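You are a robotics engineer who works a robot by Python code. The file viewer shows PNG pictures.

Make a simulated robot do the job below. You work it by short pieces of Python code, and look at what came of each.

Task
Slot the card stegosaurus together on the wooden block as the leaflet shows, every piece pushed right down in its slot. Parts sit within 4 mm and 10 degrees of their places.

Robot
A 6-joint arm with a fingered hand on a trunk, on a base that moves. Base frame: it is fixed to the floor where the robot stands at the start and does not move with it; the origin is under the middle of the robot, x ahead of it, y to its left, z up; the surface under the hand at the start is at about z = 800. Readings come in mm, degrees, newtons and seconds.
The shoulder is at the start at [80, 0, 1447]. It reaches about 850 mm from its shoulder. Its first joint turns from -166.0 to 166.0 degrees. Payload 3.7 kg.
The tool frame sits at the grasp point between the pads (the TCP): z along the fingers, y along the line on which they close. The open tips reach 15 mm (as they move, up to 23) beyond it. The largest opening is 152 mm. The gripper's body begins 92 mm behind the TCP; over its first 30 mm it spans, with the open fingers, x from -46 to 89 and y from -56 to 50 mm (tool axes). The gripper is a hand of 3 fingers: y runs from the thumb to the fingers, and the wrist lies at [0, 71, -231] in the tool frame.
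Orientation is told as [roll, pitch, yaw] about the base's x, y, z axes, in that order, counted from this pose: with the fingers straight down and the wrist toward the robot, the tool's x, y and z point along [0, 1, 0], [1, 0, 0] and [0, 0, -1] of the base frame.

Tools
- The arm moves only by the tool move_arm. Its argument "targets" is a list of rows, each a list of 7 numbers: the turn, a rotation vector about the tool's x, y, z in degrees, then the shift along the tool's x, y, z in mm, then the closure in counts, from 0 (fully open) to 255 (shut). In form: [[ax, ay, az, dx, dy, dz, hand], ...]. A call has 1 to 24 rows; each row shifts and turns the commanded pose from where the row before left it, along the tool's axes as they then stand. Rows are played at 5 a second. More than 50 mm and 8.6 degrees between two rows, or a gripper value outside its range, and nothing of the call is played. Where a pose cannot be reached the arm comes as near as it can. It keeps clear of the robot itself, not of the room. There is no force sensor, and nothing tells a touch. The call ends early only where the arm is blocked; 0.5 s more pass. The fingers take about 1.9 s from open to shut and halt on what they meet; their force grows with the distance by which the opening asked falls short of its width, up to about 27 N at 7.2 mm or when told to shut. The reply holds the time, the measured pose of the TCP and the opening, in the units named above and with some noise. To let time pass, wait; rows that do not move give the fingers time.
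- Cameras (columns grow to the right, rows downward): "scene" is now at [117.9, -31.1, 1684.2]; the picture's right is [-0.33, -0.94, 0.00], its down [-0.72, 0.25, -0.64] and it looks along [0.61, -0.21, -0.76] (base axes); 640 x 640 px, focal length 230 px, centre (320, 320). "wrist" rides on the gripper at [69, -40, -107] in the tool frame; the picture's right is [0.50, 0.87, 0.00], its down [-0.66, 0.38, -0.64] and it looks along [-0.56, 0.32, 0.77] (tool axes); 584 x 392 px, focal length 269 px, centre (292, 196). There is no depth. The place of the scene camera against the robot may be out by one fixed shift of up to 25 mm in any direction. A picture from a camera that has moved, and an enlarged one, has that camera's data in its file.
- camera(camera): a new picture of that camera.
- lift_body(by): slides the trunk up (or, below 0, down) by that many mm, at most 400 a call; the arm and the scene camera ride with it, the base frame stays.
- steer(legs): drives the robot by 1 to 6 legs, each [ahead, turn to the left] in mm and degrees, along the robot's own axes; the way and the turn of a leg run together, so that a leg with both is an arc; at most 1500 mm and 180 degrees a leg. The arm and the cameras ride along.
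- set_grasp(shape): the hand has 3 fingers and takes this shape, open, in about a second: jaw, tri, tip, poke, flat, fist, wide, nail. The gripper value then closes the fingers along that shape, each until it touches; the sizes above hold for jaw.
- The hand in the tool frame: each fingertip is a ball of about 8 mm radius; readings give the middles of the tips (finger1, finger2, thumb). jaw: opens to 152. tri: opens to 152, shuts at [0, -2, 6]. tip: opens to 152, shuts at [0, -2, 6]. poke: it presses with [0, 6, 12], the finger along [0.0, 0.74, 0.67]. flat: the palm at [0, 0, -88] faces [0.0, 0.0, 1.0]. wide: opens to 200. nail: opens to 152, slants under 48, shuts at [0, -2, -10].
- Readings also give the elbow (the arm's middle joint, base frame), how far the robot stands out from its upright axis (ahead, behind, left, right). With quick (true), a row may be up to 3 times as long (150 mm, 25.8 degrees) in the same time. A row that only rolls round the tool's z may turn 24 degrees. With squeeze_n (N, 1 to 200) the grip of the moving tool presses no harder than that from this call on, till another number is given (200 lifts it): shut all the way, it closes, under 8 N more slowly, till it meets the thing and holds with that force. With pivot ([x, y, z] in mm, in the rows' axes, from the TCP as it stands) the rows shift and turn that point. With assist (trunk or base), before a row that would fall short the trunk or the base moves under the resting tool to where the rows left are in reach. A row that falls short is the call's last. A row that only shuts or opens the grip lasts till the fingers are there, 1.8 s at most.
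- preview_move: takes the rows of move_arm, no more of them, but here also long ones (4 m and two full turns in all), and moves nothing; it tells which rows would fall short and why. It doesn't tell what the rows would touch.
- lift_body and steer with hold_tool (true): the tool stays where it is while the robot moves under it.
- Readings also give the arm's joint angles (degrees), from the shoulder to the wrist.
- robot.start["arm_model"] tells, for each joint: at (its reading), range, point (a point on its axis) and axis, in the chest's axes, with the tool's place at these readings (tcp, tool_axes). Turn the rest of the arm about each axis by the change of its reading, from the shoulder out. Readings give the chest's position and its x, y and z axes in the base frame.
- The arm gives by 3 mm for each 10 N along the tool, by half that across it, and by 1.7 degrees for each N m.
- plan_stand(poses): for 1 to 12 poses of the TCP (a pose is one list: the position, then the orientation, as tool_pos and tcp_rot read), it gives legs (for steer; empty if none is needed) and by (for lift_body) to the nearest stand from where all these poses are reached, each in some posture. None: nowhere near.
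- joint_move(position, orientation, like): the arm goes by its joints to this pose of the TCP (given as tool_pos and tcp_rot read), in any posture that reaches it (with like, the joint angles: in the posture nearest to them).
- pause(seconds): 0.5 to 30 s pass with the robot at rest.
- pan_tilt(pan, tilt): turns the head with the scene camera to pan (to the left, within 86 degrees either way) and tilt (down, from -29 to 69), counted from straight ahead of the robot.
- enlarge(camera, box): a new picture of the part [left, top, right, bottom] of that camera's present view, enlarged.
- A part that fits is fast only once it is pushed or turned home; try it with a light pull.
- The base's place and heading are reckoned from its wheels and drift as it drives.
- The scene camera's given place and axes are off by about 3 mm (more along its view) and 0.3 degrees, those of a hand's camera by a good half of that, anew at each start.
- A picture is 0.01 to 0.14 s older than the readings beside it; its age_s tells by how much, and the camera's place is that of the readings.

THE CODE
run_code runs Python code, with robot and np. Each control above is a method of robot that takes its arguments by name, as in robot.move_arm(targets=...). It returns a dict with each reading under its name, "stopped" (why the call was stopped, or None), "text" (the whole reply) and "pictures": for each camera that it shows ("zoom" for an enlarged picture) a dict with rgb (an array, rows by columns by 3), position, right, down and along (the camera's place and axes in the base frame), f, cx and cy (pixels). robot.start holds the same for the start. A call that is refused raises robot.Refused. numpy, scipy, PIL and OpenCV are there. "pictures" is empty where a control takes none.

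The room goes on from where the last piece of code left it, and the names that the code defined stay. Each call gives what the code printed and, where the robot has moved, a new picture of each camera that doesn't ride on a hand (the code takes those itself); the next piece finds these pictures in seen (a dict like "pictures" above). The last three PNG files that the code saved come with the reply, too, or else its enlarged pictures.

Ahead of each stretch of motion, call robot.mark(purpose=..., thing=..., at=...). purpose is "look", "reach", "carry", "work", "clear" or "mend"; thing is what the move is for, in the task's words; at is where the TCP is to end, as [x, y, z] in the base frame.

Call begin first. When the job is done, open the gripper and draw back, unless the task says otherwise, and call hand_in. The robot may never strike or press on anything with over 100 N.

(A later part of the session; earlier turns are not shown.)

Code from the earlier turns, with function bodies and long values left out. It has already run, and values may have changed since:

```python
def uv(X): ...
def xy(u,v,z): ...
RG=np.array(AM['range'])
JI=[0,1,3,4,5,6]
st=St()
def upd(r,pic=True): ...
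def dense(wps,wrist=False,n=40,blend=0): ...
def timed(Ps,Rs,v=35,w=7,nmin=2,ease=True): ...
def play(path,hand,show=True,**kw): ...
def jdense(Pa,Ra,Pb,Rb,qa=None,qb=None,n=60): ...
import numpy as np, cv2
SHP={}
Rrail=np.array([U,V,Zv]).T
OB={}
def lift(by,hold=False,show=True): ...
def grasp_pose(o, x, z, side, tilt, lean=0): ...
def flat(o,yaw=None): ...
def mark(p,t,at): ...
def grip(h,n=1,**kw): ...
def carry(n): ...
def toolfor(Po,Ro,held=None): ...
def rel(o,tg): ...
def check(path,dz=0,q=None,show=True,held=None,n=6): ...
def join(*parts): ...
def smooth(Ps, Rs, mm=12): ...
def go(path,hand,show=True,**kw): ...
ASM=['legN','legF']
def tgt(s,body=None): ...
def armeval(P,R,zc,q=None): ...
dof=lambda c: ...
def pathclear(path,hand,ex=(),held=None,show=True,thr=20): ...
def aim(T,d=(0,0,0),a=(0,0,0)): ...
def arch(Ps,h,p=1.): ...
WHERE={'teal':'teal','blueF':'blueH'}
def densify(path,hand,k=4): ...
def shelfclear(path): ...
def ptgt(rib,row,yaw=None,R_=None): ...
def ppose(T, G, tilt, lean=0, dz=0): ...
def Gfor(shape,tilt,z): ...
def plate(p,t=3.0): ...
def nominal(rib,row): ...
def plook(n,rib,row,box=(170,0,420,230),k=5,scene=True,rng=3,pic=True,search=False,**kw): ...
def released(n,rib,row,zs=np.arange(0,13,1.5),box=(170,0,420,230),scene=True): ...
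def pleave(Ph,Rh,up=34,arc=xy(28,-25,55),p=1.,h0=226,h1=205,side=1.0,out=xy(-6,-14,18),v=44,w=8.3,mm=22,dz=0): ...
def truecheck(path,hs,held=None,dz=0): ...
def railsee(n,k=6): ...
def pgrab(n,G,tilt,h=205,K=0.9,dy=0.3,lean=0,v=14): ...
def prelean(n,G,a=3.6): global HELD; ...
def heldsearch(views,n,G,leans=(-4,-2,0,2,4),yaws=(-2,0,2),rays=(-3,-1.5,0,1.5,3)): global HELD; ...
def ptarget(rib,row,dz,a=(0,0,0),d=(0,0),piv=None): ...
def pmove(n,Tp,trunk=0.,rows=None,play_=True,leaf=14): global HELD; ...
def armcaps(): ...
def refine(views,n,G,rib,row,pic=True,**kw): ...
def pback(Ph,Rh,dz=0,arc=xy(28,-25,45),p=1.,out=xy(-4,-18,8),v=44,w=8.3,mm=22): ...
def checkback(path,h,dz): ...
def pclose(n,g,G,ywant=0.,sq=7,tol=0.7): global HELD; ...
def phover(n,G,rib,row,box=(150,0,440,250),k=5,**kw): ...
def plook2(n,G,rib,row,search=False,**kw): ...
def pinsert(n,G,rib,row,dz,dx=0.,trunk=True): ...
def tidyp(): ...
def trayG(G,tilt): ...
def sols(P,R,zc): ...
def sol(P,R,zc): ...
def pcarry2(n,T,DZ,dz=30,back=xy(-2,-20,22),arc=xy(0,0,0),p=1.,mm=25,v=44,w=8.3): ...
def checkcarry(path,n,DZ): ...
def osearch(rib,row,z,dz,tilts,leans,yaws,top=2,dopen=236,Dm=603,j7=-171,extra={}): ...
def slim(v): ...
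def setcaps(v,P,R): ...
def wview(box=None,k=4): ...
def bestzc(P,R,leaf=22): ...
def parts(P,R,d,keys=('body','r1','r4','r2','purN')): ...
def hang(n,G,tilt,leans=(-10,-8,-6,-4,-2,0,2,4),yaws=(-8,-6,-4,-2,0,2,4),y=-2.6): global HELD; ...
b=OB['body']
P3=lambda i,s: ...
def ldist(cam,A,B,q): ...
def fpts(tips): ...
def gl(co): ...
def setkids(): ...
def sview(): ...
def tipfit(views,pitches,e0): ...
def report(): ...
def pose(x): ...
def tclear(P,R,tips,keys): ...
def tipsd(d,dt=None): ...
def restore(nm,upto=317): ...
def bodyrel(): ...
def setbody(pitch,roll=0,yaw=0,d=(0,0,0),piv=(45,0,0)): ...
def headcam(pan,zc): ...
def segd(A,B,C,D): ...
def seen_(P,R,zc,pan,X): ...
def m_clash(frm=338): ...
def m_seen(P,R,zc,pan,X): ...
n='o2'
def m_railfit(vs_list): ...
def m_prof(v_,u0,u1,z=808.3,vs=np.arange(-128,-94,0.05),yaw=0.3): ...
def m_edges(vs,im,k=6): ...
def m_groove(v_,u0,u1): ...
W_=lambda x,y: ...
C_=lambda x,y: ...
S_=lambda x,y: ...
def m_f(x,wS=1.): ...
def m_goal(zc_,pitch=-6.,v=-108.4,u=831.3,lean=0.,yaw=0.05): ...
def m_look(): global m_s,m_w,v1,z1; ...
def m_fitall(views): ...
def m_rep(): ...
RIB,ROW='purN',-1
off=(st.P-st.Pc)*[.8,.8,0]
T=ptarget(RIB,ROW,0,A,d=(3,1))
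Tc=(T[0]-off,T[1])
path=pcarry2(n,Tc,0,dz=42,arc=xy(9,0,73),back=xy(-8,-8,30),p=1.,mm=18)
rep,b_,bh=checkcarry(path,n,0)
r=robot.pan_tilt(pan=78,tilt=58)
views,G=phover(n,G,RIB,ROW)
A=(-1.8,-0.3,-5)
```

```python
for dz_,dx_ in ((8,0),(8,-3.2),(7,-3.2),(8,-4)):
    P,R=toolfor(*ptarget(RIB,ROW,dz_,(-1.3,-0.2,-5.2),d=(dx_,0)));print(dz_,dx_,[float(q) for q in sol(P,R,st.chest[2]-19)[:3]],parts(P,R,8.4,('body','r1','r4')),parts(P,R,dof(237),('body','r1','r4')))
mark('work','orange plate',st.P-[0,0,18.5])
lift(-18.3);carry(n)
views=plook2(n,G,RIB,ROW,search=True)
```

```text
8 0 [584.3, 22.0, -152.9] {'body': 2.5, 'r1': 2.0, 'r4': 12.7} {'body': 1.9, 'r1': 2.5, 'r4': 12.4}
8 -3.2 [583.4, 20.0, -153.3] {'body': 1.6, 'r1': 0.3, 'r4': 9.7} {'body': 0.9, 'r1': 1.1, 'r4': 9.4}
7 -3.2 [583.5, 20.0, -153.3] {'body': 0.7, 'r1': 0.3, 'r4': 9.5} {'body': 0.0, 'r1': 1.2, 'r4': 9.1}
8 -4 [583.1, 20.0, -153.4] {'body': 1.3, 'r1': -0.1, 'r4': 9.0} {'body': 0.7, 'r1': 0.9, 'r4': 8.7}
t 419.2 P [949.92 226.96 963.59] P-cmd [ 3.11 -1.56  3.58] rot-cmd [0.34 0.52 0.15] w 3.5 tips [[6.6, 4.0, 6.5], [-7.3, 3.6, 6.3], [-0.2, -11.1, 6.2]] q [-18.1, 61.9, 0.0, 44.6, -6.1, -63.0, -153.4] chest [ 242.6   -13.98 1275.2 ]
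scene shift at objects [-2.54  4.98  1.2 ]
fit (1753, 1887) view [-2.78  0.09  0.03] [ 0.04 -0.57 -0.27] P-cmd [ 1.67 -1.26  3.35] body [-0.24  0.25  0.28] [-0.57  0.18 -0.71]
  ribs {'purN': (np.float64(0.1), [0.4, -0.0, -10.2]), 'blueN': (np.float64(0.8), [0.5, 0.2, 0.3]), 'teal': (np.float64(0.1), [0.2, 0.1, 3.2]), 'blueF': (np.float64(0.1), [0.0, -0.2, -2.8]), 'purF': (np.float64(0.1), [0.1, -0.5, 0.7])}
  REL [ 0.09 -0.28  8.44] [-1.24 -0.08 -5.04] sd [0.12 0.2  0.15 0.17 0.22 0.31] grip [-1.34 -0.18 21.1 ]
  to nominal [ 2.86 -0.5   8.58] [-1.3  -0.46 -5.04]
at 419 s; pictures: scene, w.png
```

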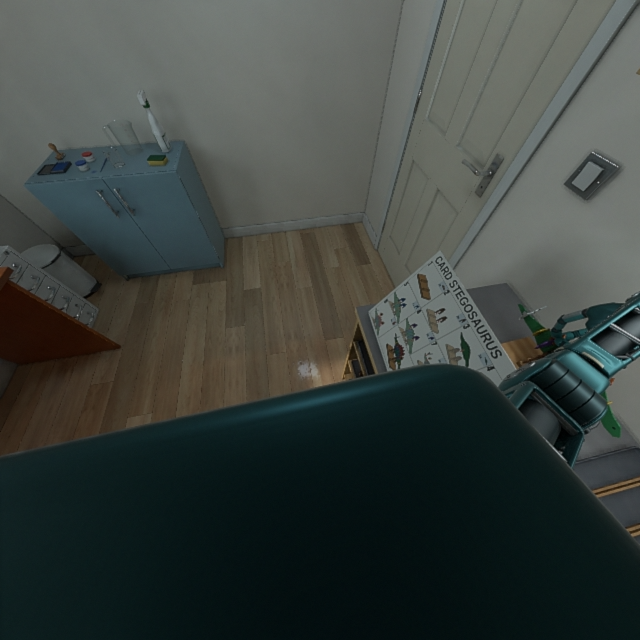

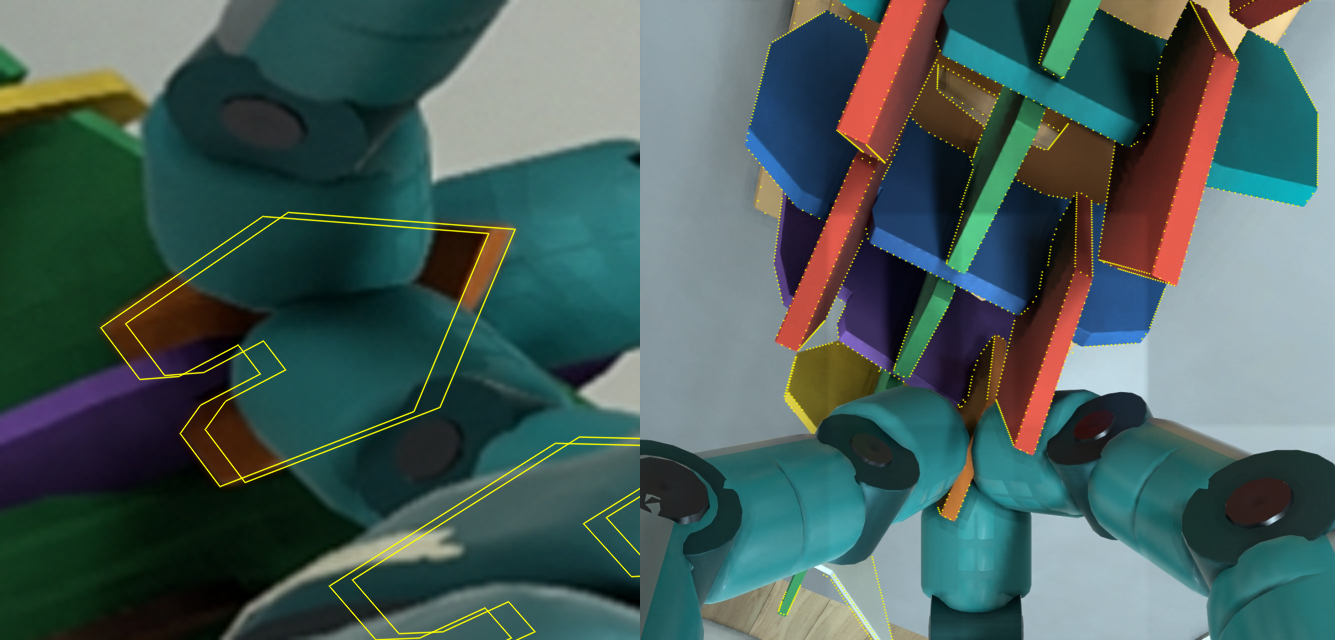

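```python
mark('mend','purple rib',st.P+b.R@[-3.6,0,0])
r=play([(st.Pc+nominal(RIB,ROW)[1]@[-3.7,0.3,0],st.Rc)],255);carry(n)
OB['purN'].P,OB['purN'].R=aim(tgt(WHERE['purN']),a=(0,0,0))
views=plook2(n,G,RIB,ROW,search=['purN','blueN'])
```

```text
t 419.9 P [950.74 222.97 961.88] P-cmd [ 4.07 -1.84  1.86] rot-cmd [0.4  0.68 0.21] w 3.7 tips [[6.6, 4.0, 6.5], [-7.3, 3.6, 6.3], [-0.2, -11.1, 6.2]] q [-17.7, 61.5, 0.0, 45.2, -5.7, -63.3, -153.8] chest [ 242.73  -14.15 1275.2 ]
scene shift at objects [-2.61  4.91  1.22]
fit (1760, 1882) view [-2.94 -0.13  1.15] [ 0.01 -0.55 -0.26] P-cmd [ 2.41 -1.81  2.71] body [-0.23  0.13  0.33] [-0.29  0.17 -0.63]
  ribs {'purN': (np.float64(-0.0), [0.3, -0.1, 4.1]), 'blueN': (np.float64(0.3), [0.4, -0.0, 0.3]), 'teal': (np.float64(0.1), [0.3, 0.2, 3.2]), 'blueF': (np.float64(0.1), [0.0, -0.2, -2.6]), 'purF': (np.float64(0.1), [0.1, -0.5, 0.7])}
  REL [-0.04 -0.28  7.8 ] [-1.29 -0.09 -5.15] sd [0.13 0.19 0.15 0.18 0.23 0.33] grip [-1.42 -0.23 21.15]
  to nominal [-1.32 -0.51  7.72] [-1.38 -0.38 -5.15]
at 420 s; pictures: scene, w.png
```

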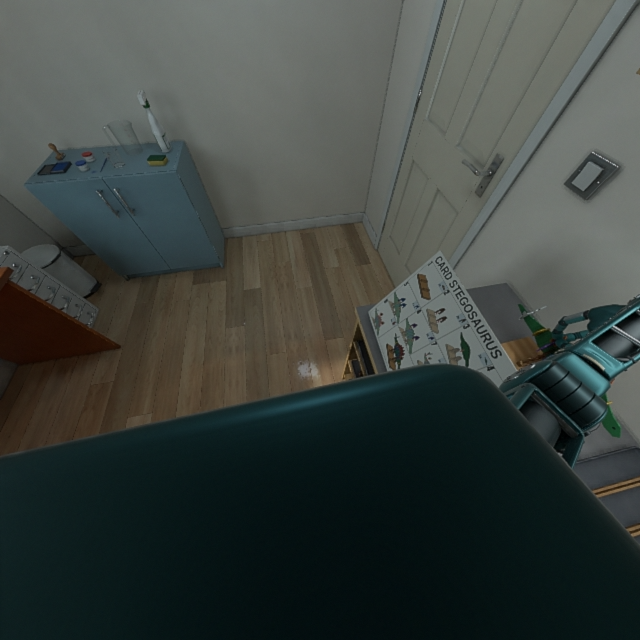

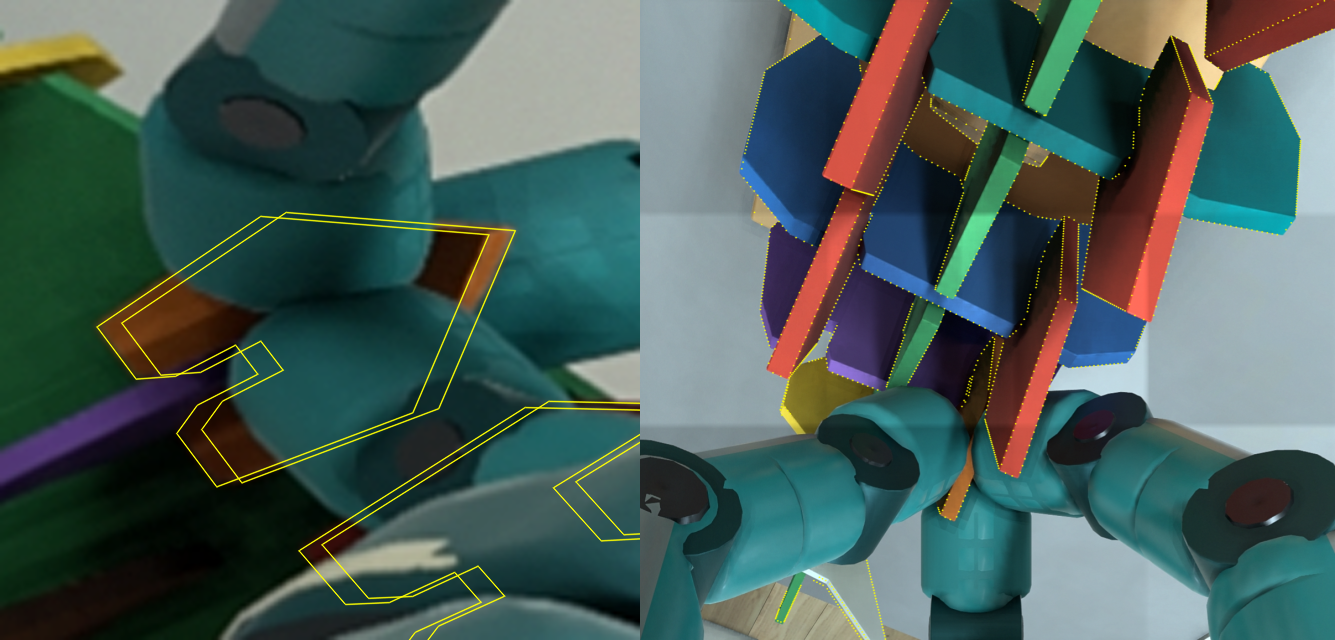

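```python
mark('clear','orange plate',st.Pc+[0,0,45]);r=grip(237);views=released(n,RIB,ROW)
```

```text
t 421.4 P [950.71 223.17 961.98] P-cmd [ 4.04 -1.64  1.96] rot-cmd [0.4  0.66 0.22] w 10.4 tips [[10.0, 5.4, 6.8], [-10.7, 7.6, 5.8], [0.6, -14.7, 5.8]] q [-17.7, 61.5, 0.0, 45.2, -5.7, -63.3, -153.8] chest [ 242.79  -13.93 1275.2 ]
scene shift at objects [-2.79  4.97  1.49]
fit (1698, 1819) view [-3.6  -0.    1.14] [-0.01 -0.76 -0.37] P-cmd [ 2.23 -1.46  2.65] body [-0.29  0.15  0.33] [-0.65  0.23 -0.77]
  ribs {'purN': (np.float64(-0.1), [0.2, -0.5, 3.7]), 'blueN': (np.float64(0.5), [0.6, 0.2, 0.4]), 'teal': (np.float64(0.0), [0.3, 0.2, 3.2]), 'blueF': (np.float64(0.1), [0.0, -0.2, -2.6]), 'purF': (np.float64(0.1), [0.1, -0.5, 0.7])}
scores [8.9, 8.9, 8.8, 8.8] o2 REL [-0.29 -0.03  0.37] [ 0.25 -0.16  1.02] to nominal [-1.42 -0.12  0.14] [-0.25 -0.42  1.02]
at 421 s; pictures: scene, w.png, s.png
```

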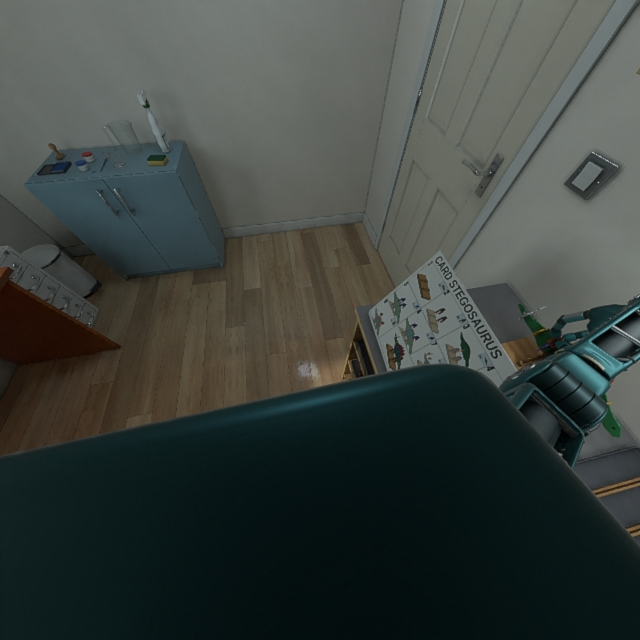

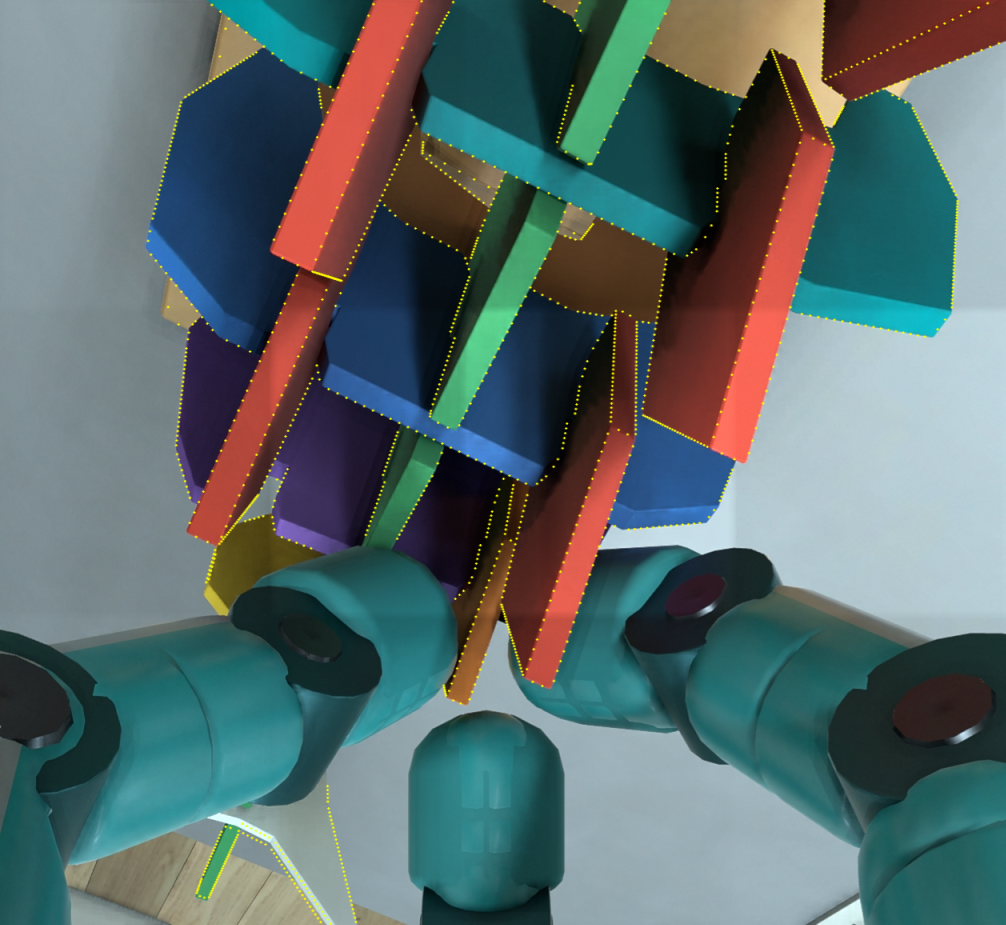

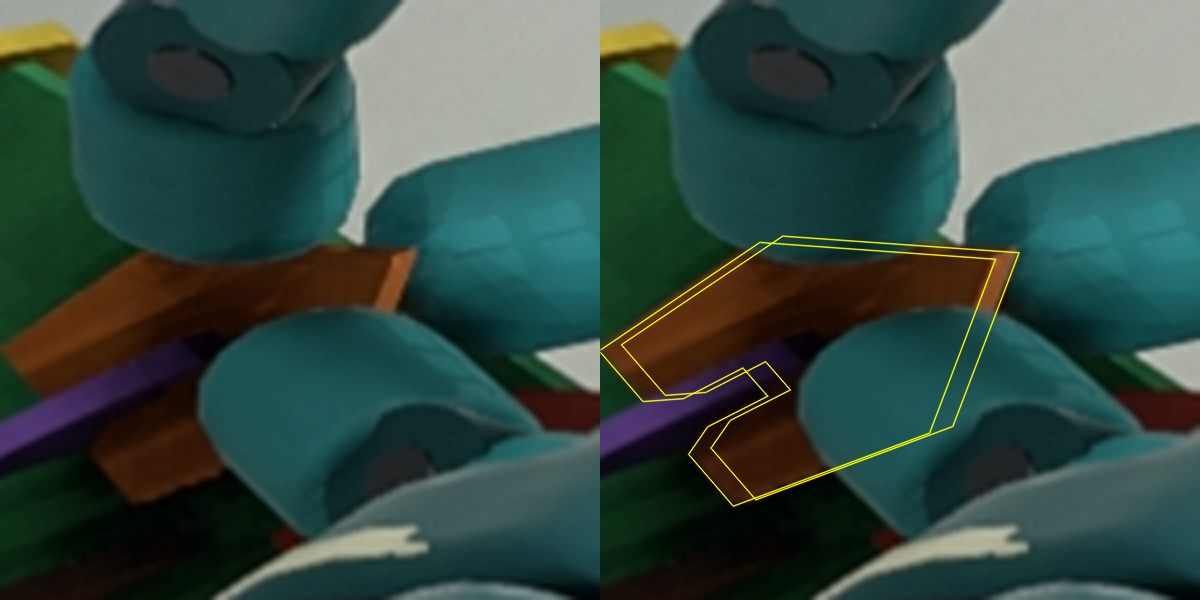

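```python
tidyp();objs={k:OB[k] for k in ASM};RIB,ROW='purN',1;T0=ptgt(RIB,ROW)
def m_bz(P,R,leaf=21):
    c=[(s[0],zc,s) for zc in range(1170,1300,4) for s in [sol(P,R,zc)] if s[1]>=leaf]
    return min(c) if c else None
for t in (3,7,11):
    m,x=Gfor(SHP['orange'],t+2,21.6)
    for y in (-4,0,4,7):
        for lean in np.arange(2,12,.5):
            P,R=ppose(aim(T0,a=(0,0,y)),(x,21.6),t,lean,10);b_=m_bz(P,R)
            if b_ and b_[0]<=603.0: print('tilt',t,'yaw',y,'lean',lean,'trunk',b_[1],[float(q) for q in b_[2][:3]],parts(P,R,8.4,('body','r1','r4','o2')),parts(P,R,dof(237),('body','r1','r4','o2')),m_seen(P,R,b_[1],80,T0[0]+[0,0,10]));break
```

```text
tilt 3 yaw -4 lean 6.0 trunk 1194 [601.7, 21.0, -152.6] {'body': -0.3, 'r1': -4.1, 'r4': 3.4, 'o2': 8.0} {'body': -2.5, 'r1': -6.7, 'r4': 3.6, 'o2': 6.8} -15
tilt 3 yaw 0 lean 5.5 trunk 1194 [601.9, 21.0, -157.7] {'body': -0.2, 'r1': -3.0, 'r4': 2.3, 'o2': 9.2} {'body': -2.6, 'r1': -4.8, 'r4': 2.2, 'o2': 8.2} -10
tilt 3 yaw 4 lean 5.0 trunk 1190 [602.8, 22.0, -162.9] {'body': -0.0, 'r1': -0.9, 'r4': 1.1, 'o2': 9.9} {'body': -2.5, 'r1': -2.0, 'r4': 0.9, 'o2': 9.3} -4
tilt 3 yaw 7 lean 5.0 trunk 1194 [602.4, 21.0, -166.8] {'body': 0.0, 'r1': 0.6, 'r4': 0.4, 'o2': 9.3} {'body': -2.5, 'r1': -0.1, 'r4': -0.1, 'o2': 8.4} -1
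tilt 7 yaw -4 lean 4.0 trunk 1190 [603.0, 22.0, -153.6] {'body': -0.5, 'r1': -4.5, 'r4': 2.7, 'o2': 8.8} {'body': -3.0, 'r1': -6.3, 'r4': 2.9, 'o2': 7.4} -1
tilt 7 yaw 0 lean 4.0 trunk 1194 [602.8, 22.0, -158.7] {'body': -0.5, 'r1': -2.5, 'r4': 1.7, 'o2': 9.8} {'body': -3.2, 'r1': -3.6, 'r4': 1.6, 'o2': 8.6} 4
tilt 7 yaw 4 lean 4.5 trunk 1206 [601.3, 21.0, -163.8] {'body': -0.6, 'r1': -0.7, 'r4': 0.7, 'o2': 10.1} {'body': -3.3, 'r1': -1.2, 'r4': 0.6, 'o2': 9.5} 7
tilt 7 yaw 7 lean 4.5 trunk 1202 [601.7, 21.0, -167.8] {'body': -0.4, 'r1': 1.2, 'r4': -0.1, 'o2': 9.5} {'body': -3.2, 'r1': 0.8, 'r4': -0.4, 'o2': 8.6} 11
tilt 11 yaw -4 lean 3.0 trunk 1206 [601.4, 21.0, -154.5] {'body': -0.8, 'r1': -4.4, 'r4': 2.1, 'o2': 9.2} {'body': -3.7, 'r1': -5.2, 'r4': 2.5, 'o2': 7.7} 10
tilt 11 yaw 0 lean 3.0 trunk 1202 [602.5, 22.0, -159.7] {'body': -0.7, 'r1': -1.6, 'r4': 1.0, 'o2': 10.1} {'body': -3.8, 'r1': -2.3, 'r4': 1.3, 'o2': 8.8} 15
tilt 11 yaw 4 lean 3.5 trunk 1206 [602.2, 22.0, -164.9] {'body': -0.8, 'r1': 0.6, 'r4': 0.1, 'o2': 10.4} {'body': -3.8, 'r1': 0.0, 'r4': 0.1, 'o2': 9.9} 18
tilt 11 yaw 7 lean 4.0 trunk 1210 [601.9, 22.0, -168.9] {'body': -0.8, 'r1': 2.2, 'r4': -0.7, 'o2': 9.6} {'body': -3.8, 'r1': 1.7, 'r4': -0.7, 'o2': 8.8} 21
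at 421 s; pictures: none, as the robot has not moved
```

```python
n='o1';o=OB[n];print(uv(o.P),RG[JI]);TILT=13;m,x=Gfor(SHP['orange'],TILT,22.3);Gh=(x,22.3);G=trayG(Gh,TILT);print(m,Gh,G)
o.P=xy(uv(o.P)[0],-109.6,813.8);o.R=Rrail.copy()
Pg,Rg_=grasp_pose(flat(o,0),*G,1,TILT)
for zc in (1200,1230,1260,1275,1300,1320): e=armeval(Pg,Rg_,zc);print(zc,e and (round(e[0]),round(e[1],1),round(e[2]),round(e[3]),e[4].round()))
```

```text
[ 672.8 -110.   814.2] [[-164.  164.]
 [ -66.  124.]
 [   2.  147.]
 [-164.  164.]
 [-115.   55.]
 [-172.  172.]]
-1.2855316594953863 (np.float64(-1.5), 22.3) (np.float64(-2.0650038042192675), np.float64(24.310166834175153))
1200 (324, np.float64(-3.5), 72, 806, array([   6.,   14.,    0.,  131.,  -46., -118., -122.]))
1230 (337, np.float64(1.4), 72, 826, array([   6.,   10.,    0.,  128.,  -43., -114., -116.]))
1260 (352, np.float64(6.5), 72, 848, array([   6.,    7.,    0.,  124.,  -41., -109., -111.]))
1275 (361, np.float64(9.0), 72, 860, array([   6.,    5.,    0.,  122.,  -41., -106., -109.]))
1300 (376, np.float64(13.3), 72, 881, array([   6.,    3.,    0.,  118.,  -40., -102., -105.]))
1320 (388, np.float64(16.7), 72, 899, array([   6.,    2.,    0.,  115.,  -39.,  -98., -102.]))
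at 421 s; pictures: none, as the robot has not moved
```

```python
Ph=Pg+xy(-2,0,27)-0.8*(st.P-st.Pc)*[1,1,.5]
def m_leave(Ph,Rh,up,drift,out,arc,p,h0,mm=18):
    P0=st.Pc;P1=P0+[0,0,up]+drift;P2=P1+out;Pe=Ph+[0,0,22];Pj,Rj=jdense(P2,st.Rc,Pe,Rh)
    Ps,Rs=smooth(*join(dense([(P0,st.Rc),(P1,st.Rc),(P2,st.Rc)]),(arch(Pj,arc,p),Rj),dense([(Pe,Rh),(Ph,Rh)])),mm=mm)
    path=timed(Ps,Rs,v=44,w=8.3);return path,[h0 if np.linalg.norm(P-P0)<up+18 else 205 for P,R in path]
for arc,out in ((xy(20,0,55),xy(-8,-10,16)),(xy(40,-10,60),xy(-6,-12,18)),(xy(50,-20,70),xy(-4,-12,18))):
    path,hs=m_leave(Ph,Rg_,30,xy(-1,3,0),out,arc,1.,237);rep,b_,bh=truecheck(path,hs);print(np.round(rep[:,5]),round(shelfclear(path)))
    p_,h_=densify(path,hs);pathclear(p_[12:],h_[12:],thr=30)
```

```text
rows 15 maxD 578.8 viol 0.0 leaf -5 wall 104 elbowz 865 jump 7
  hand {'o2': (0.1, 0, 60), 'r1': (0.7, 0, 0), 'r2': (1.1, 12, 60), 'r3': (3.2, 15, 60), 'body': (3.6, 0, 60), 'blueN': (6.2, 0, 0), 'purN': (8.9, 0, 60), 'r4': (10.8, 0, 73), 'r5': (17.0, 12, 60), 'o1': (17.8, 59, 60)} | piece 
[20. 22. 13.  3. -5. -5.  1. 11. 23. 37. 51. 66. 80. 84. 80.] 83
  hand {'r2': (-0.1, 0, 60), 'r3': (2.4, 3, 60), 'r5': (17.4, 0, 60), 'o1': (17.8, 47, 60)} | piece 
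  rows 15 maxD 578.8 viol 0.0 leaf 2 wall 104 elbowz 865 jump 8
  hand {'o2': (0.1, 0, 60), 'r1': (0.7, 0, 0), 'body': (3.7, 0, 60), 'blueN': (6.3, 0, 0), 'purN': (9.1, 0, 60), 'r3': (9.1, 14, 60), 'r2': (10.3, 12, 60), 'r4': (10.9, 0, 73), 'r5': (13.4, 12, 60), 'r6': (15.6, 14, 60), 'o1': (17.8, 59, 60)} | piece 
[20. 23. 15.  8.  2.  3.  9. 18. 29. 41. 54. 68. 80. 84. 80.] 78
  hand {'r3': (8.3, 2, 60), 'r2': (8.6, 0, 60), 'r5': (12.9, 0, 60), 'r6': (15.8, 2, 60), 'o1': (17.8, 47, 60), 'r1': (18.5, 0, 30)} | piece 
  rows 16 maxD 578.9 viol 0.0 leaf 9 wall 103 elbowz 865 jump 8
  hand {'o2': (0.1, 0, 60), 'r1': (0.7, 0, 0), 'body': (3.6, 0, 60), 'blueN': (6.2, 0, 0), 'purN': (8.9, 0, 60), 'r5': (10.5, 12, 60), 'r4': (10.8, 0, 73), 'r2': (12.8, 15, 30), 'r6': (14.3, 15, 60), 'r3': (17.3, 18, 30), 'o1': (17.8, 63, 60)} | piece 
[20. 24. 18. 13.  9. 10. 14. 21. 30. 40. 50. 60. 72. 82. 84. 80.] 73
  hand {'r5': (10.0, 0, 60), 'r2': (12.4, 3, 30), 'r6': (13.7, 3, 60), 'r1': (16.9, 0, 30), 'r3': (16.9, 3, 60), 'o1': (17.8, 51, 60)} | piece
at 421 s; pictures: none, as the robot has not moved
```

```python
DZ=44;Ph=Pg+xy(0,0,42)-0.9*(st.P-st.Pc)*[1,1,.5]
sv=(st.Pc.copy(),st.P.copy())
b0,_=pathclear([(st.P+[0,0,z_],st.R) for z_ in np.arange(0,DZ,2.)],237)
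for arc,out in ((xy(10,0,45),xy(-6,-14,8)),(xy(25,-10,55),xy(-4,-14,8)),(xy(35,-10,60),xy(-4,-14,8))):
    path=pback(Ph,Rg_,dz=DZ,arc=arc,out=out,mm=18);hs=[237]+[205]*(len(path)-1)
    rep,_=check(path,show=False,dz=DZ);st.Pc=sv[0]+[0,0,DZ];p_,h_=densify(path,hs);st.Pc=sv[0].copy()
    b_,_=pathclear([(P+(sv[1]-sv[0]),R) for P,R in p_],h_,thr=30);print(np.round(rep[:,5]),round(shelfclear(path)))
```

```text
hand {'o2': (0.1, 0, 60), 'body': (0.3, 0, 60), 'r1': (0.5, 2, 0), 'blueN': (4.2, 0, 1), 'purN': (5.6, 0, 60), 'r4': (9.1, 0, 74), 'r2': (19.4, 0, 7)} | piece 
  rows 14 maxD 572.3 viol 0.0 leaf 16 wall 108 elbowz 904 jump 7
  hand {'r3': (8.1, 11, 60), 'r2': (11.0, 8, 60), 'r1': (16.7, 5, 60), 'r4': (18.6, 5, 60), 'r5': (19.1, 8, 60)} | piece 
[49. 40. 29. 20. 16. 19. 25. 35. 47. 61. 75. 87. 89. 84.] 77
  rows 14 maxD 573.6 viol 0.0 leaf 23 wall 106 elbowz 904 jump 7
  hand {'r2': (14.6, 8, 60), 'r1': (15.9, 3, 0), 'r5': (16.0, 8, 60), 'r3': (16.0, 11, 60), 'r4': (18.2, 5, 60)} | piece 
[50. 42. 33. 26. 23. 25. 31. 40. 51. 64. 77. 88. 89. 84.] 74
  rows 14 maxD 573.6 viol 0.0 leaf 26 wall 103 elbowz 904 jump 8
  hand {'r5': (15.6, 8, 60), 'r1': (15.8, 3, 0), 'r2': (16.9, 8, 60), 'r4': (18.6, 5, 60)} | piece 
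[50. 43. 35. 30. 26. 27. 32. 41. 52. 64. 76. 88. 89. 84.] 72
at 421 s; pictures: none, as the robot has not moved
```

```python
lift(DZ)
Ph=Pg+xy(0,0,42)-0.9*(st.P-st.Pc)*[1,1,.5]
path=pback(Ph,Rg_,arc=xy(35,-10,64),out=xy(-4,-14,10),mm=18);hs=[232]+[205]*(len(path)-1)
rep,b_,bh=truecheck(path,hs);print(np.round(rep[:,5]),round(shelfclear(path)))
assert rep[:,4].max()==0 and rep[:,5].min()>24 and all(c[0]>12 for c in b_.values())
mark('reach','orange plate',Pg)
r=go(path,hs)
g=railsee(n)
```

```text
t 422.5 P [ 949.89  221.48 1006.78] P-cmd [ 3.22 -3.33  2.76] rot-cmd [0.4  0.67 0.13] w 10.4 tips [[10.0, 5.4, 6.8], [-12.2, 6.7, 6.6], [0.6, -14.7, 5.8]] q [-17.7, 61.3, 0.0, 45.6, -5.7, -63.4, -153.9] chest [ 242.87  -13.82 1319.3 ]
  rows 14 maxD 573.6 viol 0.0 leaf 25 wall 102 elbowz 904 jump 8
  hand {'r1': (15.3, 2, 0), 'r2': (15.8, 8, 60), 'r5': (16.7, 8, 60), 'r3': (17.4, 11, 60), 'r4': (19.3, 5, 60)} | piece 
[50. 43. 35. 29. 25. 27. 32. 41. 51. 63. 76. 87. 89. 83.] 71
t 425.7 P [ 671.91 -107.9   887.93] P-cmd [ 5.42 -4.99  3.21] rot-cmd [0.15 0.49 0.06] w 28.9 tips [[19.5, 10.8, 5.9], [-20.2, 11.3, 6.0], [-0.3, -23.3, 5.6]] q [6.2, 6.1, 0.0, 120.9, -40.3, -105.9, -109.5] chest [ 242.91  -14.01 1319.3 ]
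o1 [ 672.96 -110.31  813.81] rot [-0.17  0.05 -0.13] sd [0.44 0.19 0.69 0.15 0.17 0.23] [(0, 104, 111)]
grip point [ 0.21 -1.48 68.24] P-cmd [ 5.42 -4.99  3.21]
at 426 s; pictures: scene, w.png
```

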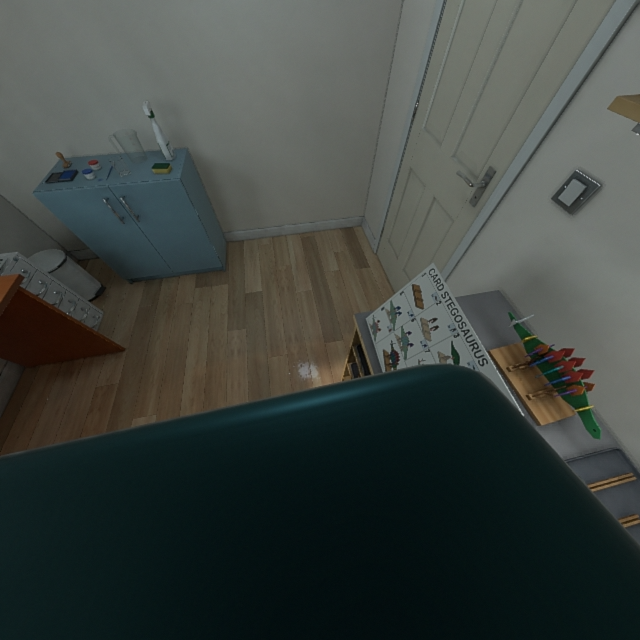

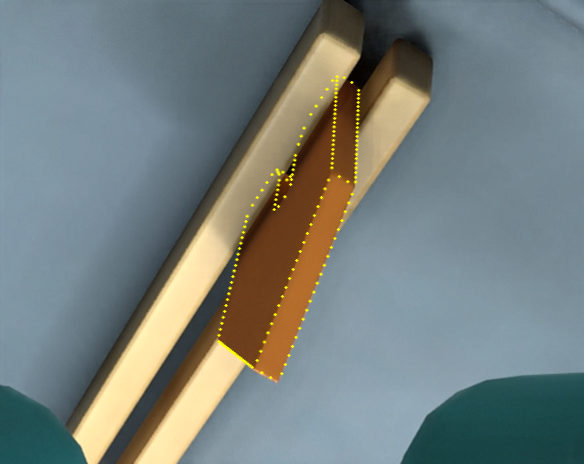

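```python
lift(-43.3)
g=railsee(n)
```

```text
t 426.9 P [ 672.3  -106.76  845.23] P-cmd [ 5.8  -3.85  3.81] rot-cmd [0.28 0.55 0.18] w 28.9 tips [[19.5, 10.8, 5.9], [-20.2, 11.3, 6.0], [-0.3, -23.3, 5.6]] q [6.1, 6.3, 0.0, 120.9, -40.4, -106.1, -109.6] chest [ 242.5  -14.  1274.7]
o1 [ 673.47 -109.5   813.79] rot [ 0.    0.1  -0.13] sd [0.58 0.24 0.62 0.15 0.19 0.25] [(0, 103, 113)]
grip point [ 0.09 -0.92 25.56] P-cmd [ 5.8  -3.85  3.81]
at 427 s; pictures: scene, w.png
```

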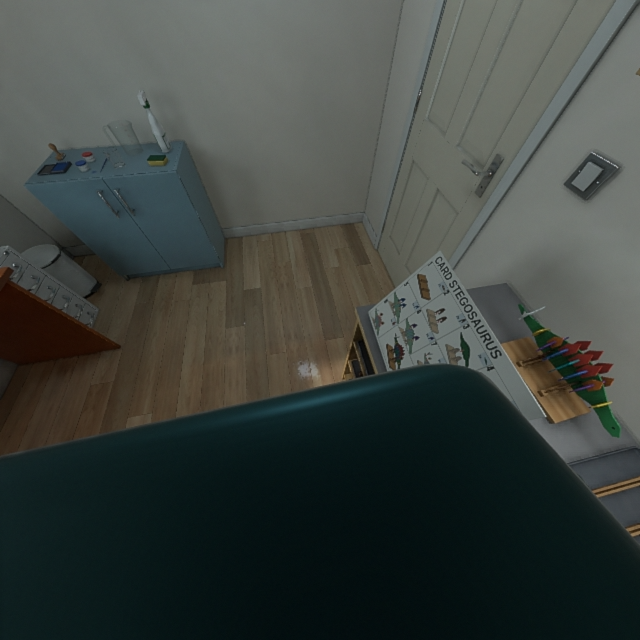

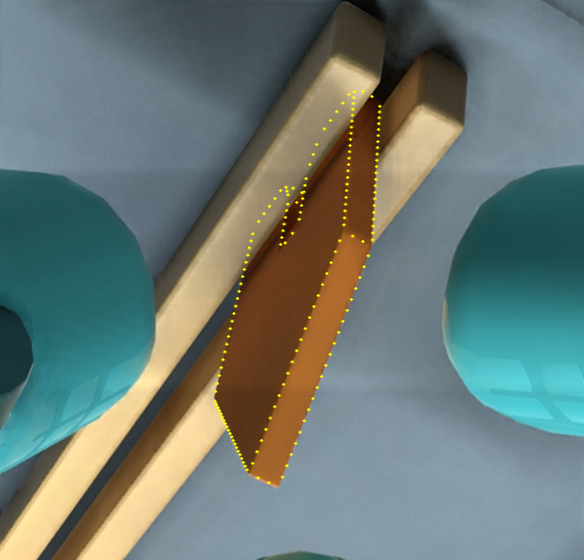

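```python
G=pclose(n,g,(-2.05,24.0),ywant=-0.4,tol=0.45);print(G,st.r['fingertips'])
```

```text
trim [-2.14  0.52 -1.56]
t 428.6 P [ 670.83 -106.68  843.11] P-cmd [ 6.48 -4.3   3.25] rot-cmd [0.19 0.52 0.25] w 1.1 tips [[6.7, 4.5, 6.3], [-7.3, 5.1, 6.4], [-0.4, -10.7, 6.6]] q [6.0, 5.8, 0.0, 121.0, -40.4, -105.9, -109.3] chest [ 242.71  -14.05 1274.7 ]
scores [3.91, 3.86, 3.82] grip in tool [-0.4  -2.91  5.85] turned [-1.48  0.04  0.85]
grip point [-2.42 -0.78 23.75] [-1.48  0.14  0.72]
(np.float64(-0.8730053580214815), np.float64(22.17033568822452)) [[6.7, 4.5, 6.3], [-7.3, 5.1, 6.4], [-0.4, -10.7, 6.6]]
at 429 s; pictures: scene, w.png
```

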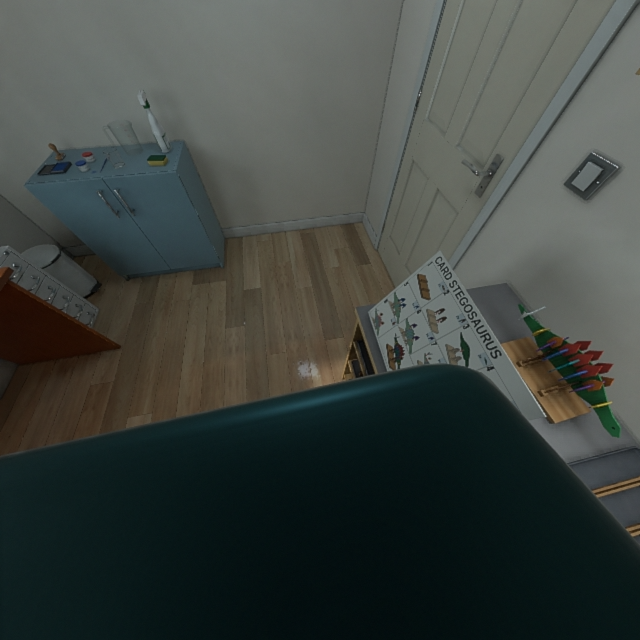

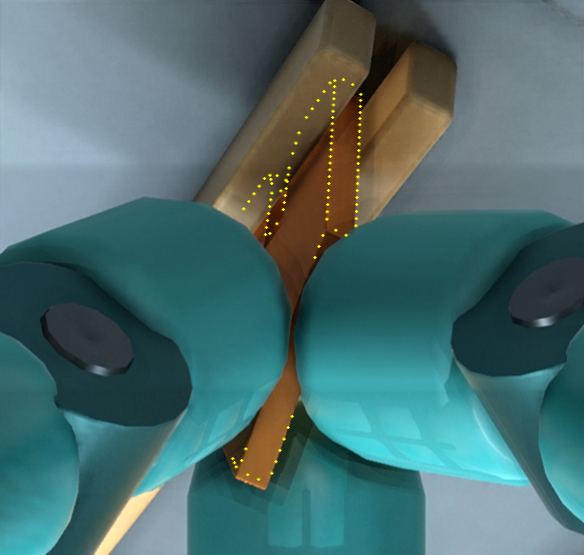

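```python
A=(-3.6,0,4)
mark('carry','orange plate',toolfor(*ptarget(RIB,ROW,10,A))[0])
lift(12)
G=(-1.4,22.1);hang(n,G,TILT,leans=(-4,-2,0,2,4,6),yaws=(-4,-2,0,2,4),y=-3.0)
for l in (-3,-4,-5,-6):
    P,R=toolfor(*ptarget(RIB,ROW,10,(l,0,4)));b_=m_bz(P,R);print(l,b_[1],[float(q) for q in b_[2][:3]],parts(P,R,8.4,('body','r1','r4','o2')),parts(P,R,dof(241),('body','r1','r4','o2')),[round(shelfclear([(P+[0,0,h],R)])) for h in (60,80)])
```

```text
t 429.5 P [ 670.5  -106.44  853.5 ] P-cmd [ 6.15 -4.06  1.65] rot-cmd [0.22 0.6  0.15] w 0.7 tips [[7.4, 3.8, 7.1], [-7.9, 4.1, 5.5], [-0.4, -10.7, 6.6]] q [6.0, 5.7, 0.0, 121.0, -40.4, -105.8, -109.3] chest [ 241.82  -13.22 1289.1 ]
grip [-1.79 -0.29 22.11] turned [ 0.92 -2.17  1.36] [[7.4, 3.8, 7.1], [-7.9, 4.1, 5.5], [-0.4, -10.7, 6.6]]
-3 1210 [601.3, 22.0, -163.2] {'body': -0.2, 'r1': 0.1, 'r4': -0.0, 'o2': 11.1} {'body': -2.6, 'r1': -0.3, 'r4': -0.2, 'o2': 10.4} [60, 40]
-4 1230 [598.4, 23.0, -163.1] {'body': -0.5, 'r1': -0.6, 'r4': 0.2, 'o2': 10.8} {'body': -2.9, 'r1': -1.0, 'r4': 0.1, 'o2': 10.1} [61, 41]
-5 1242 [595.6, 22.0, -163.1] {'body': -0.8, 'r1': -1.4, 'r4': 0.4, 'o2': 10.4} {'body': -3.2, 'r1': -1.7, 'r4': 0.4, 'o2': 9.8} [63, 43]
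-6 1254 [593.0, 21.0, -163.0] {'body': -1.1, 'r1': -2.2, 'r4': 0.7, 'o2': 9.9} {'body': -3.5, 'r1': -2.4, 'r4': 0.6, 'o2': 9.5} [65, 45]
at 429 s; pictures: scene, w.png
```

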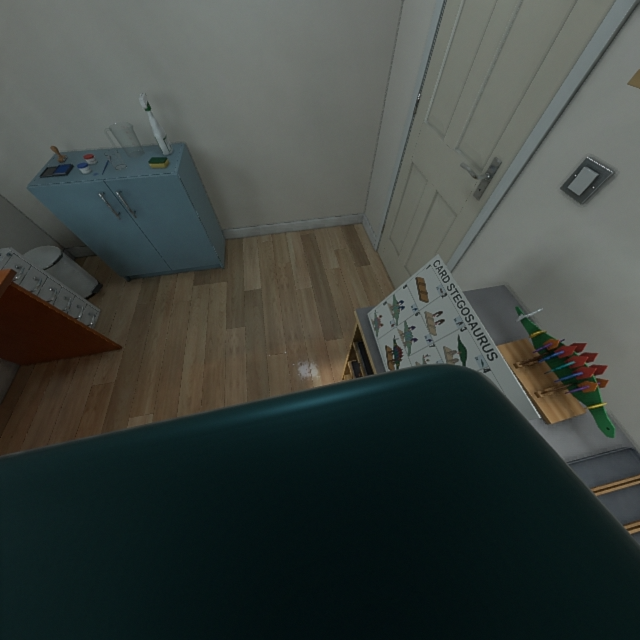

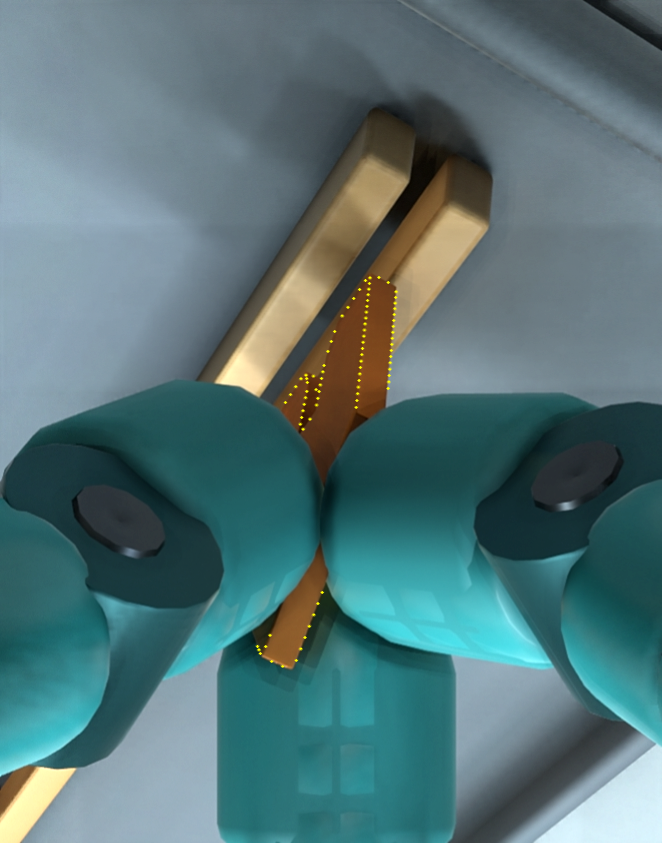

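```python
A=(-3.0,0,5.2);off=xy(3,-2,2.5)
T=ptarget(RIB,ROW,0,A,d=(2,1.5));Tc=(T[0]-off,T[1]);Pt,Rt=toolfor(*Tc);Ph=Pt+[0,0,88]
def m_carry(arc,p,back,up=22,mm=18):
    P1=st.Pc+[0,0,up];Pj,Rj=jdense(P1,st.Rc,Ph+back,Rt)
    return timed(*smooth(*join(dense([(st.Pc,st.Rc),(P1,st.Rc)]),(arch(Pj,arc,p),Rj),dense([(Ph+back,Rt),(Ph,Rt)])),mm=mm),v=44,w=8.3)
for arc,p_,back in ((xy(20,0,50),1.,xy(-14,-8,6)),(xy(35,0,60),1.,xy(-14,-8,6)),(xy(45,-10,70),1.,xy(-14,-8,4)),(xy(35,-10,75),1.1,xy(-18,-8,2))):
    path=m_carry(arc,p_,back);rep,b_,bh=checkcarry(path,n,0)
```

```text
rows 15 maxD 599.1 viol 0.0 leaf 5 wall 71 elbowz 875 jump 11
  hand {'r3': (17.9, 43, 30)} | piece {'r2': (0.1, 47), 'r3': (1.9, 46), 'r1': (14.0, 50), 'o4': (17.7, 42), 'blueF': (19.3, 43)}
[77. 70. 60. 47. 35. 24. 14.  7.  5.  9. 18. 31. 48. 65. 88.] [ 975.  230. 1042.  599.    0.   88.   72. 1141.  -17.   73.   32.   -0.  -59. -164.] shelf 40.63012219650622
  rows 15 maxD 599.1 viol 0.0 leaf 10 wall 71 elbowz 875 jump 11
  hand {} | piece {'r3': (-0.6, 44), 'r2': (7.9, 47), 'o4': (10.8, 40), 'r1': (18.1, 50), 'r5': (18.6, 47)}
[77. 70. 61. 48. 36. 26. 17. 11. 10. 16. 25. 39. 53. 65. 88.] [ 975.  230. 1042.  599.    0.   88.   72. 1141.  -17.   73.   32.   -0.  -59. -164.] shelf 40.37480196615108
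  rows 15 maxD 599.1 viol 0.0 leaf 19 wall 72 elbowz 876 jump 11
  hand {} | piece {'r3': (8.7, 44), 'r2': (14.6, 48), 'r5': (16.0, 48), 'o4': (17.3, 41), 'r6': (19.5, 45)}
[77. 71. 64. 52. 42. 33. 25. 19. 19. 22. 31. 44. 55. 64. 88.] [ 975.  230. 1042.  599.    0.   88.   72. 1141.  -17.   73.   32.   -0.  -59. -164.] shelf 41.57529093862672
  rows 15 maxD 599.1 viol 0.0 leaf 16 wall 72 elbowz 875 jump 12
  hand {} | piece {'r3': (8.8, 44), 'r2': (11.6, 47), 'r1': (19.3, 50)}
[77. 71. 63. 52. 42. 32. 24. 18. 16. 18. 26. 38. 48. 62. 88.] [ 975.  230. 1042.  599.    0.   88.   72. 1141.  -17.   73.   32.   -0.  -59. -164.] shelf 43.02105105692783
at 429 s; pictures: none, as the robot has not moved
```

```python
for arc,p_,back in ((xy(50,-10,90),1.,xy(-14,-8,4)),(xy(55,-20,100),1.,xy(-14,-8,2)),(xy(45,-15,105),.95,xy(-14,-8,2))):
    path=m_carry(arc,p_,back);rep,b_,bh=checkcarry(path,n,0);print([uv(q[0]).round().astype(int).tolist() for q in path])
```

```text
rows 16 maxD 599.1 viol 0.0 leaf 23 wall 70 elbowz 875 jump 11
  hand {} | piece {'r5': (19.8, 51), 'r3': (19.9, 48)}
[77. 73. 67. 57. 48. 39. 31. 26. 23. 23. 31. 42. 53. 58. 66. 88.] [ 975.  230. 1042.  599.    0.   88.   72. 1141.  -17.   73.   32.   -0.  -59. -164.] shelf 39.47898872869905
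[[665, -102, 865], [685, -97, 883], [721, -86, 901], [757, -73, 919], [791, -59, 937], [824, -43, 956], [856, -24, 974], [886, -2, 992], [913, 24, 1008], [936, 52, 1021], [952, 83, 1030], [963, 117, 1037], [967, 154, 1041], [966, 193, 1044], [966, 221, 1044], [975, 230, 1042]]
  rows 16 maxD 599.1 viol 0.0 leaf 29 wall 66 elbowz 875 jump 11
  hand {} | piece {}
[77. 74. 70. 61. 53. 45. 38. 33. 30. 29. 38. 48. 56. 59. 65. 88.] [ 975.  230. 1042.  599.    0.   88.   72. 1141.  -17.   73.   32.   -0.  -59. -164.] shelf 35.77199392690545
[[665, -102, 866], [686, -98, 884], [722, -89, 903], [758, -78, 922], [793, -66, 942], [826, -51, 962], [859, -34, 982], [890, -12, 1000], [918, 13, 1017], [940, 42, 1029], [956, 75, 1038], [966, 111, 1043], [970, 150, 1044], [967, 192, 1044], [966, 221, 1043], [975, 230, 1042]]
  rows 16 maxD 599.1 viol 0.0 leaf 24 wall 66 elbowz 875 jump 11
  hand {} | piece {}
[77. 75. 72. 63. 54. 45. 37. 31. 27. 24. 30. 40. 49. 56. 65. 88.] [ 975.  230. 1042.  599.    0.   88.   72. 1141.  -17.   73.   32.   -0.  -59. -164.] shelf 35.09160888494932
[[665, -102, 866], [684, -98, 886], [719, -88, 907], [753, -77, 928], [786, -64, 949], [819, -49, 969], [851, -30, 989], [881, -8, 1007], [908, 18, 1022], [930, 47, 1033], [947, 79, 1040], [958, 114, 1043], [964, 152, 1044], [964, 192, 1044], [965, 221, 1043], [975, 230, 1042]]
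at 429 s; pictures: none, as the robot has not moved
```

```python
path=m_carry(xy(55,-20,100),1.,xy(-14,-8,2));rep,b_,bh=checkcarry(path,n,0)
assert rep[:,4].max()==0 and rep[:,5].min()>26 and not bh and not b_
r=go(path,255)
carry(n);d,a=rel(o,ptgt(RIB,ROW));print(d,a)
assert abs(d[0]-2)<5 and abs(d[1])<7
lift(-(d[2]-48))
views,G=phover(n,G,RIB,ROW)
```

```text
rows 16 maxD 599.1 viol 0.0 leaf 29 wall 66 elbowz 875 jump 11
  hand {} | piece {}
[77. 74. 70. 61. 53. 45. 38. 33. 30. 29. 38. 48. 56. 59. 65. 88.] [ 975.  230. 1042.  599.    0.   88.   72. 1141.  -17.   73.   32.   -0.  -59. -164.] shelf 35.77199392690545
t 433.2 P [ 979.98  227.45 1042.02] P-cmd [ 4.75 -2.11  0.29] rot-cmd [0.54 0.61 0.14] w 2.1 tips [[6.5, 3.8, 5.3], [-7.9, 4.1, 5.5], [-0.1, -9.5, 6.8]] q [-16.5, 77.0, 0.0, 24.5, 0.8, -55.8, -165.0] chest [ 241.73  -13.24 1289.1 ]
[ 2.49 -1.7  85.72] [-2.44 -0.6   5.31]
t 434.3 P [ 980.98  227.46 1006.1 ] P-cmd [ 5.75 -2.1   2.09] rot-cmd [0.6  0.6  0.11] w 2.1 tips [[6.5, 3.8, 5.3], [-8.1, 4.7, 5.2], [-0.1, -9.5, 6.8]] q [-16.5, 76.8, 0.0, 24.6, 0.8, -55.6, -164.9] chest [ 241.19  -13.15 1251.1 ]
scene shift at objects [-1.99  5.16  0.47]
held scores [13.1, 13.0, 13.0, 13.0, 12.9, 12.9] grip [-1.83 -0.31 21.96] turned [ 2.04 -1.62  3.43]
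fit (2271, 2411) view [-3.21  0.64  0.43] [ 0.01 -0.49 -0.26] P-cmd [ 3.73 -1.25  2.18] body [-0.33  0.14  0.31] [-0.58  0.17 -0.58]
  ribs {'purN': (np.float64(0.0), [0.3, -0.4, 3.3]), 'blueN': (np.float64(0.2), [0.3, 0.3, 0.2]), 'teal': (np.float64(0.1), [0.2, 0.1, 3.0]), 'blueF': (np.float64(0.1), [0.0, -0.2, -2.6]), 'purF': (np.float64(0.1), [0.1, -0.5, 0.7])}
  REL [ 3.16  0.23 49.94] [-2.05  0.23  6.82] sd [0.16 0.24 0.17 0.18 0.25 0.31] grip [-2.09 -0.38 22.17]
  to nominal [ 3.73  0.59 50.1 ] [-2.49 -0.01  6.81]
at 434 s; pictures: scene, w.png
```

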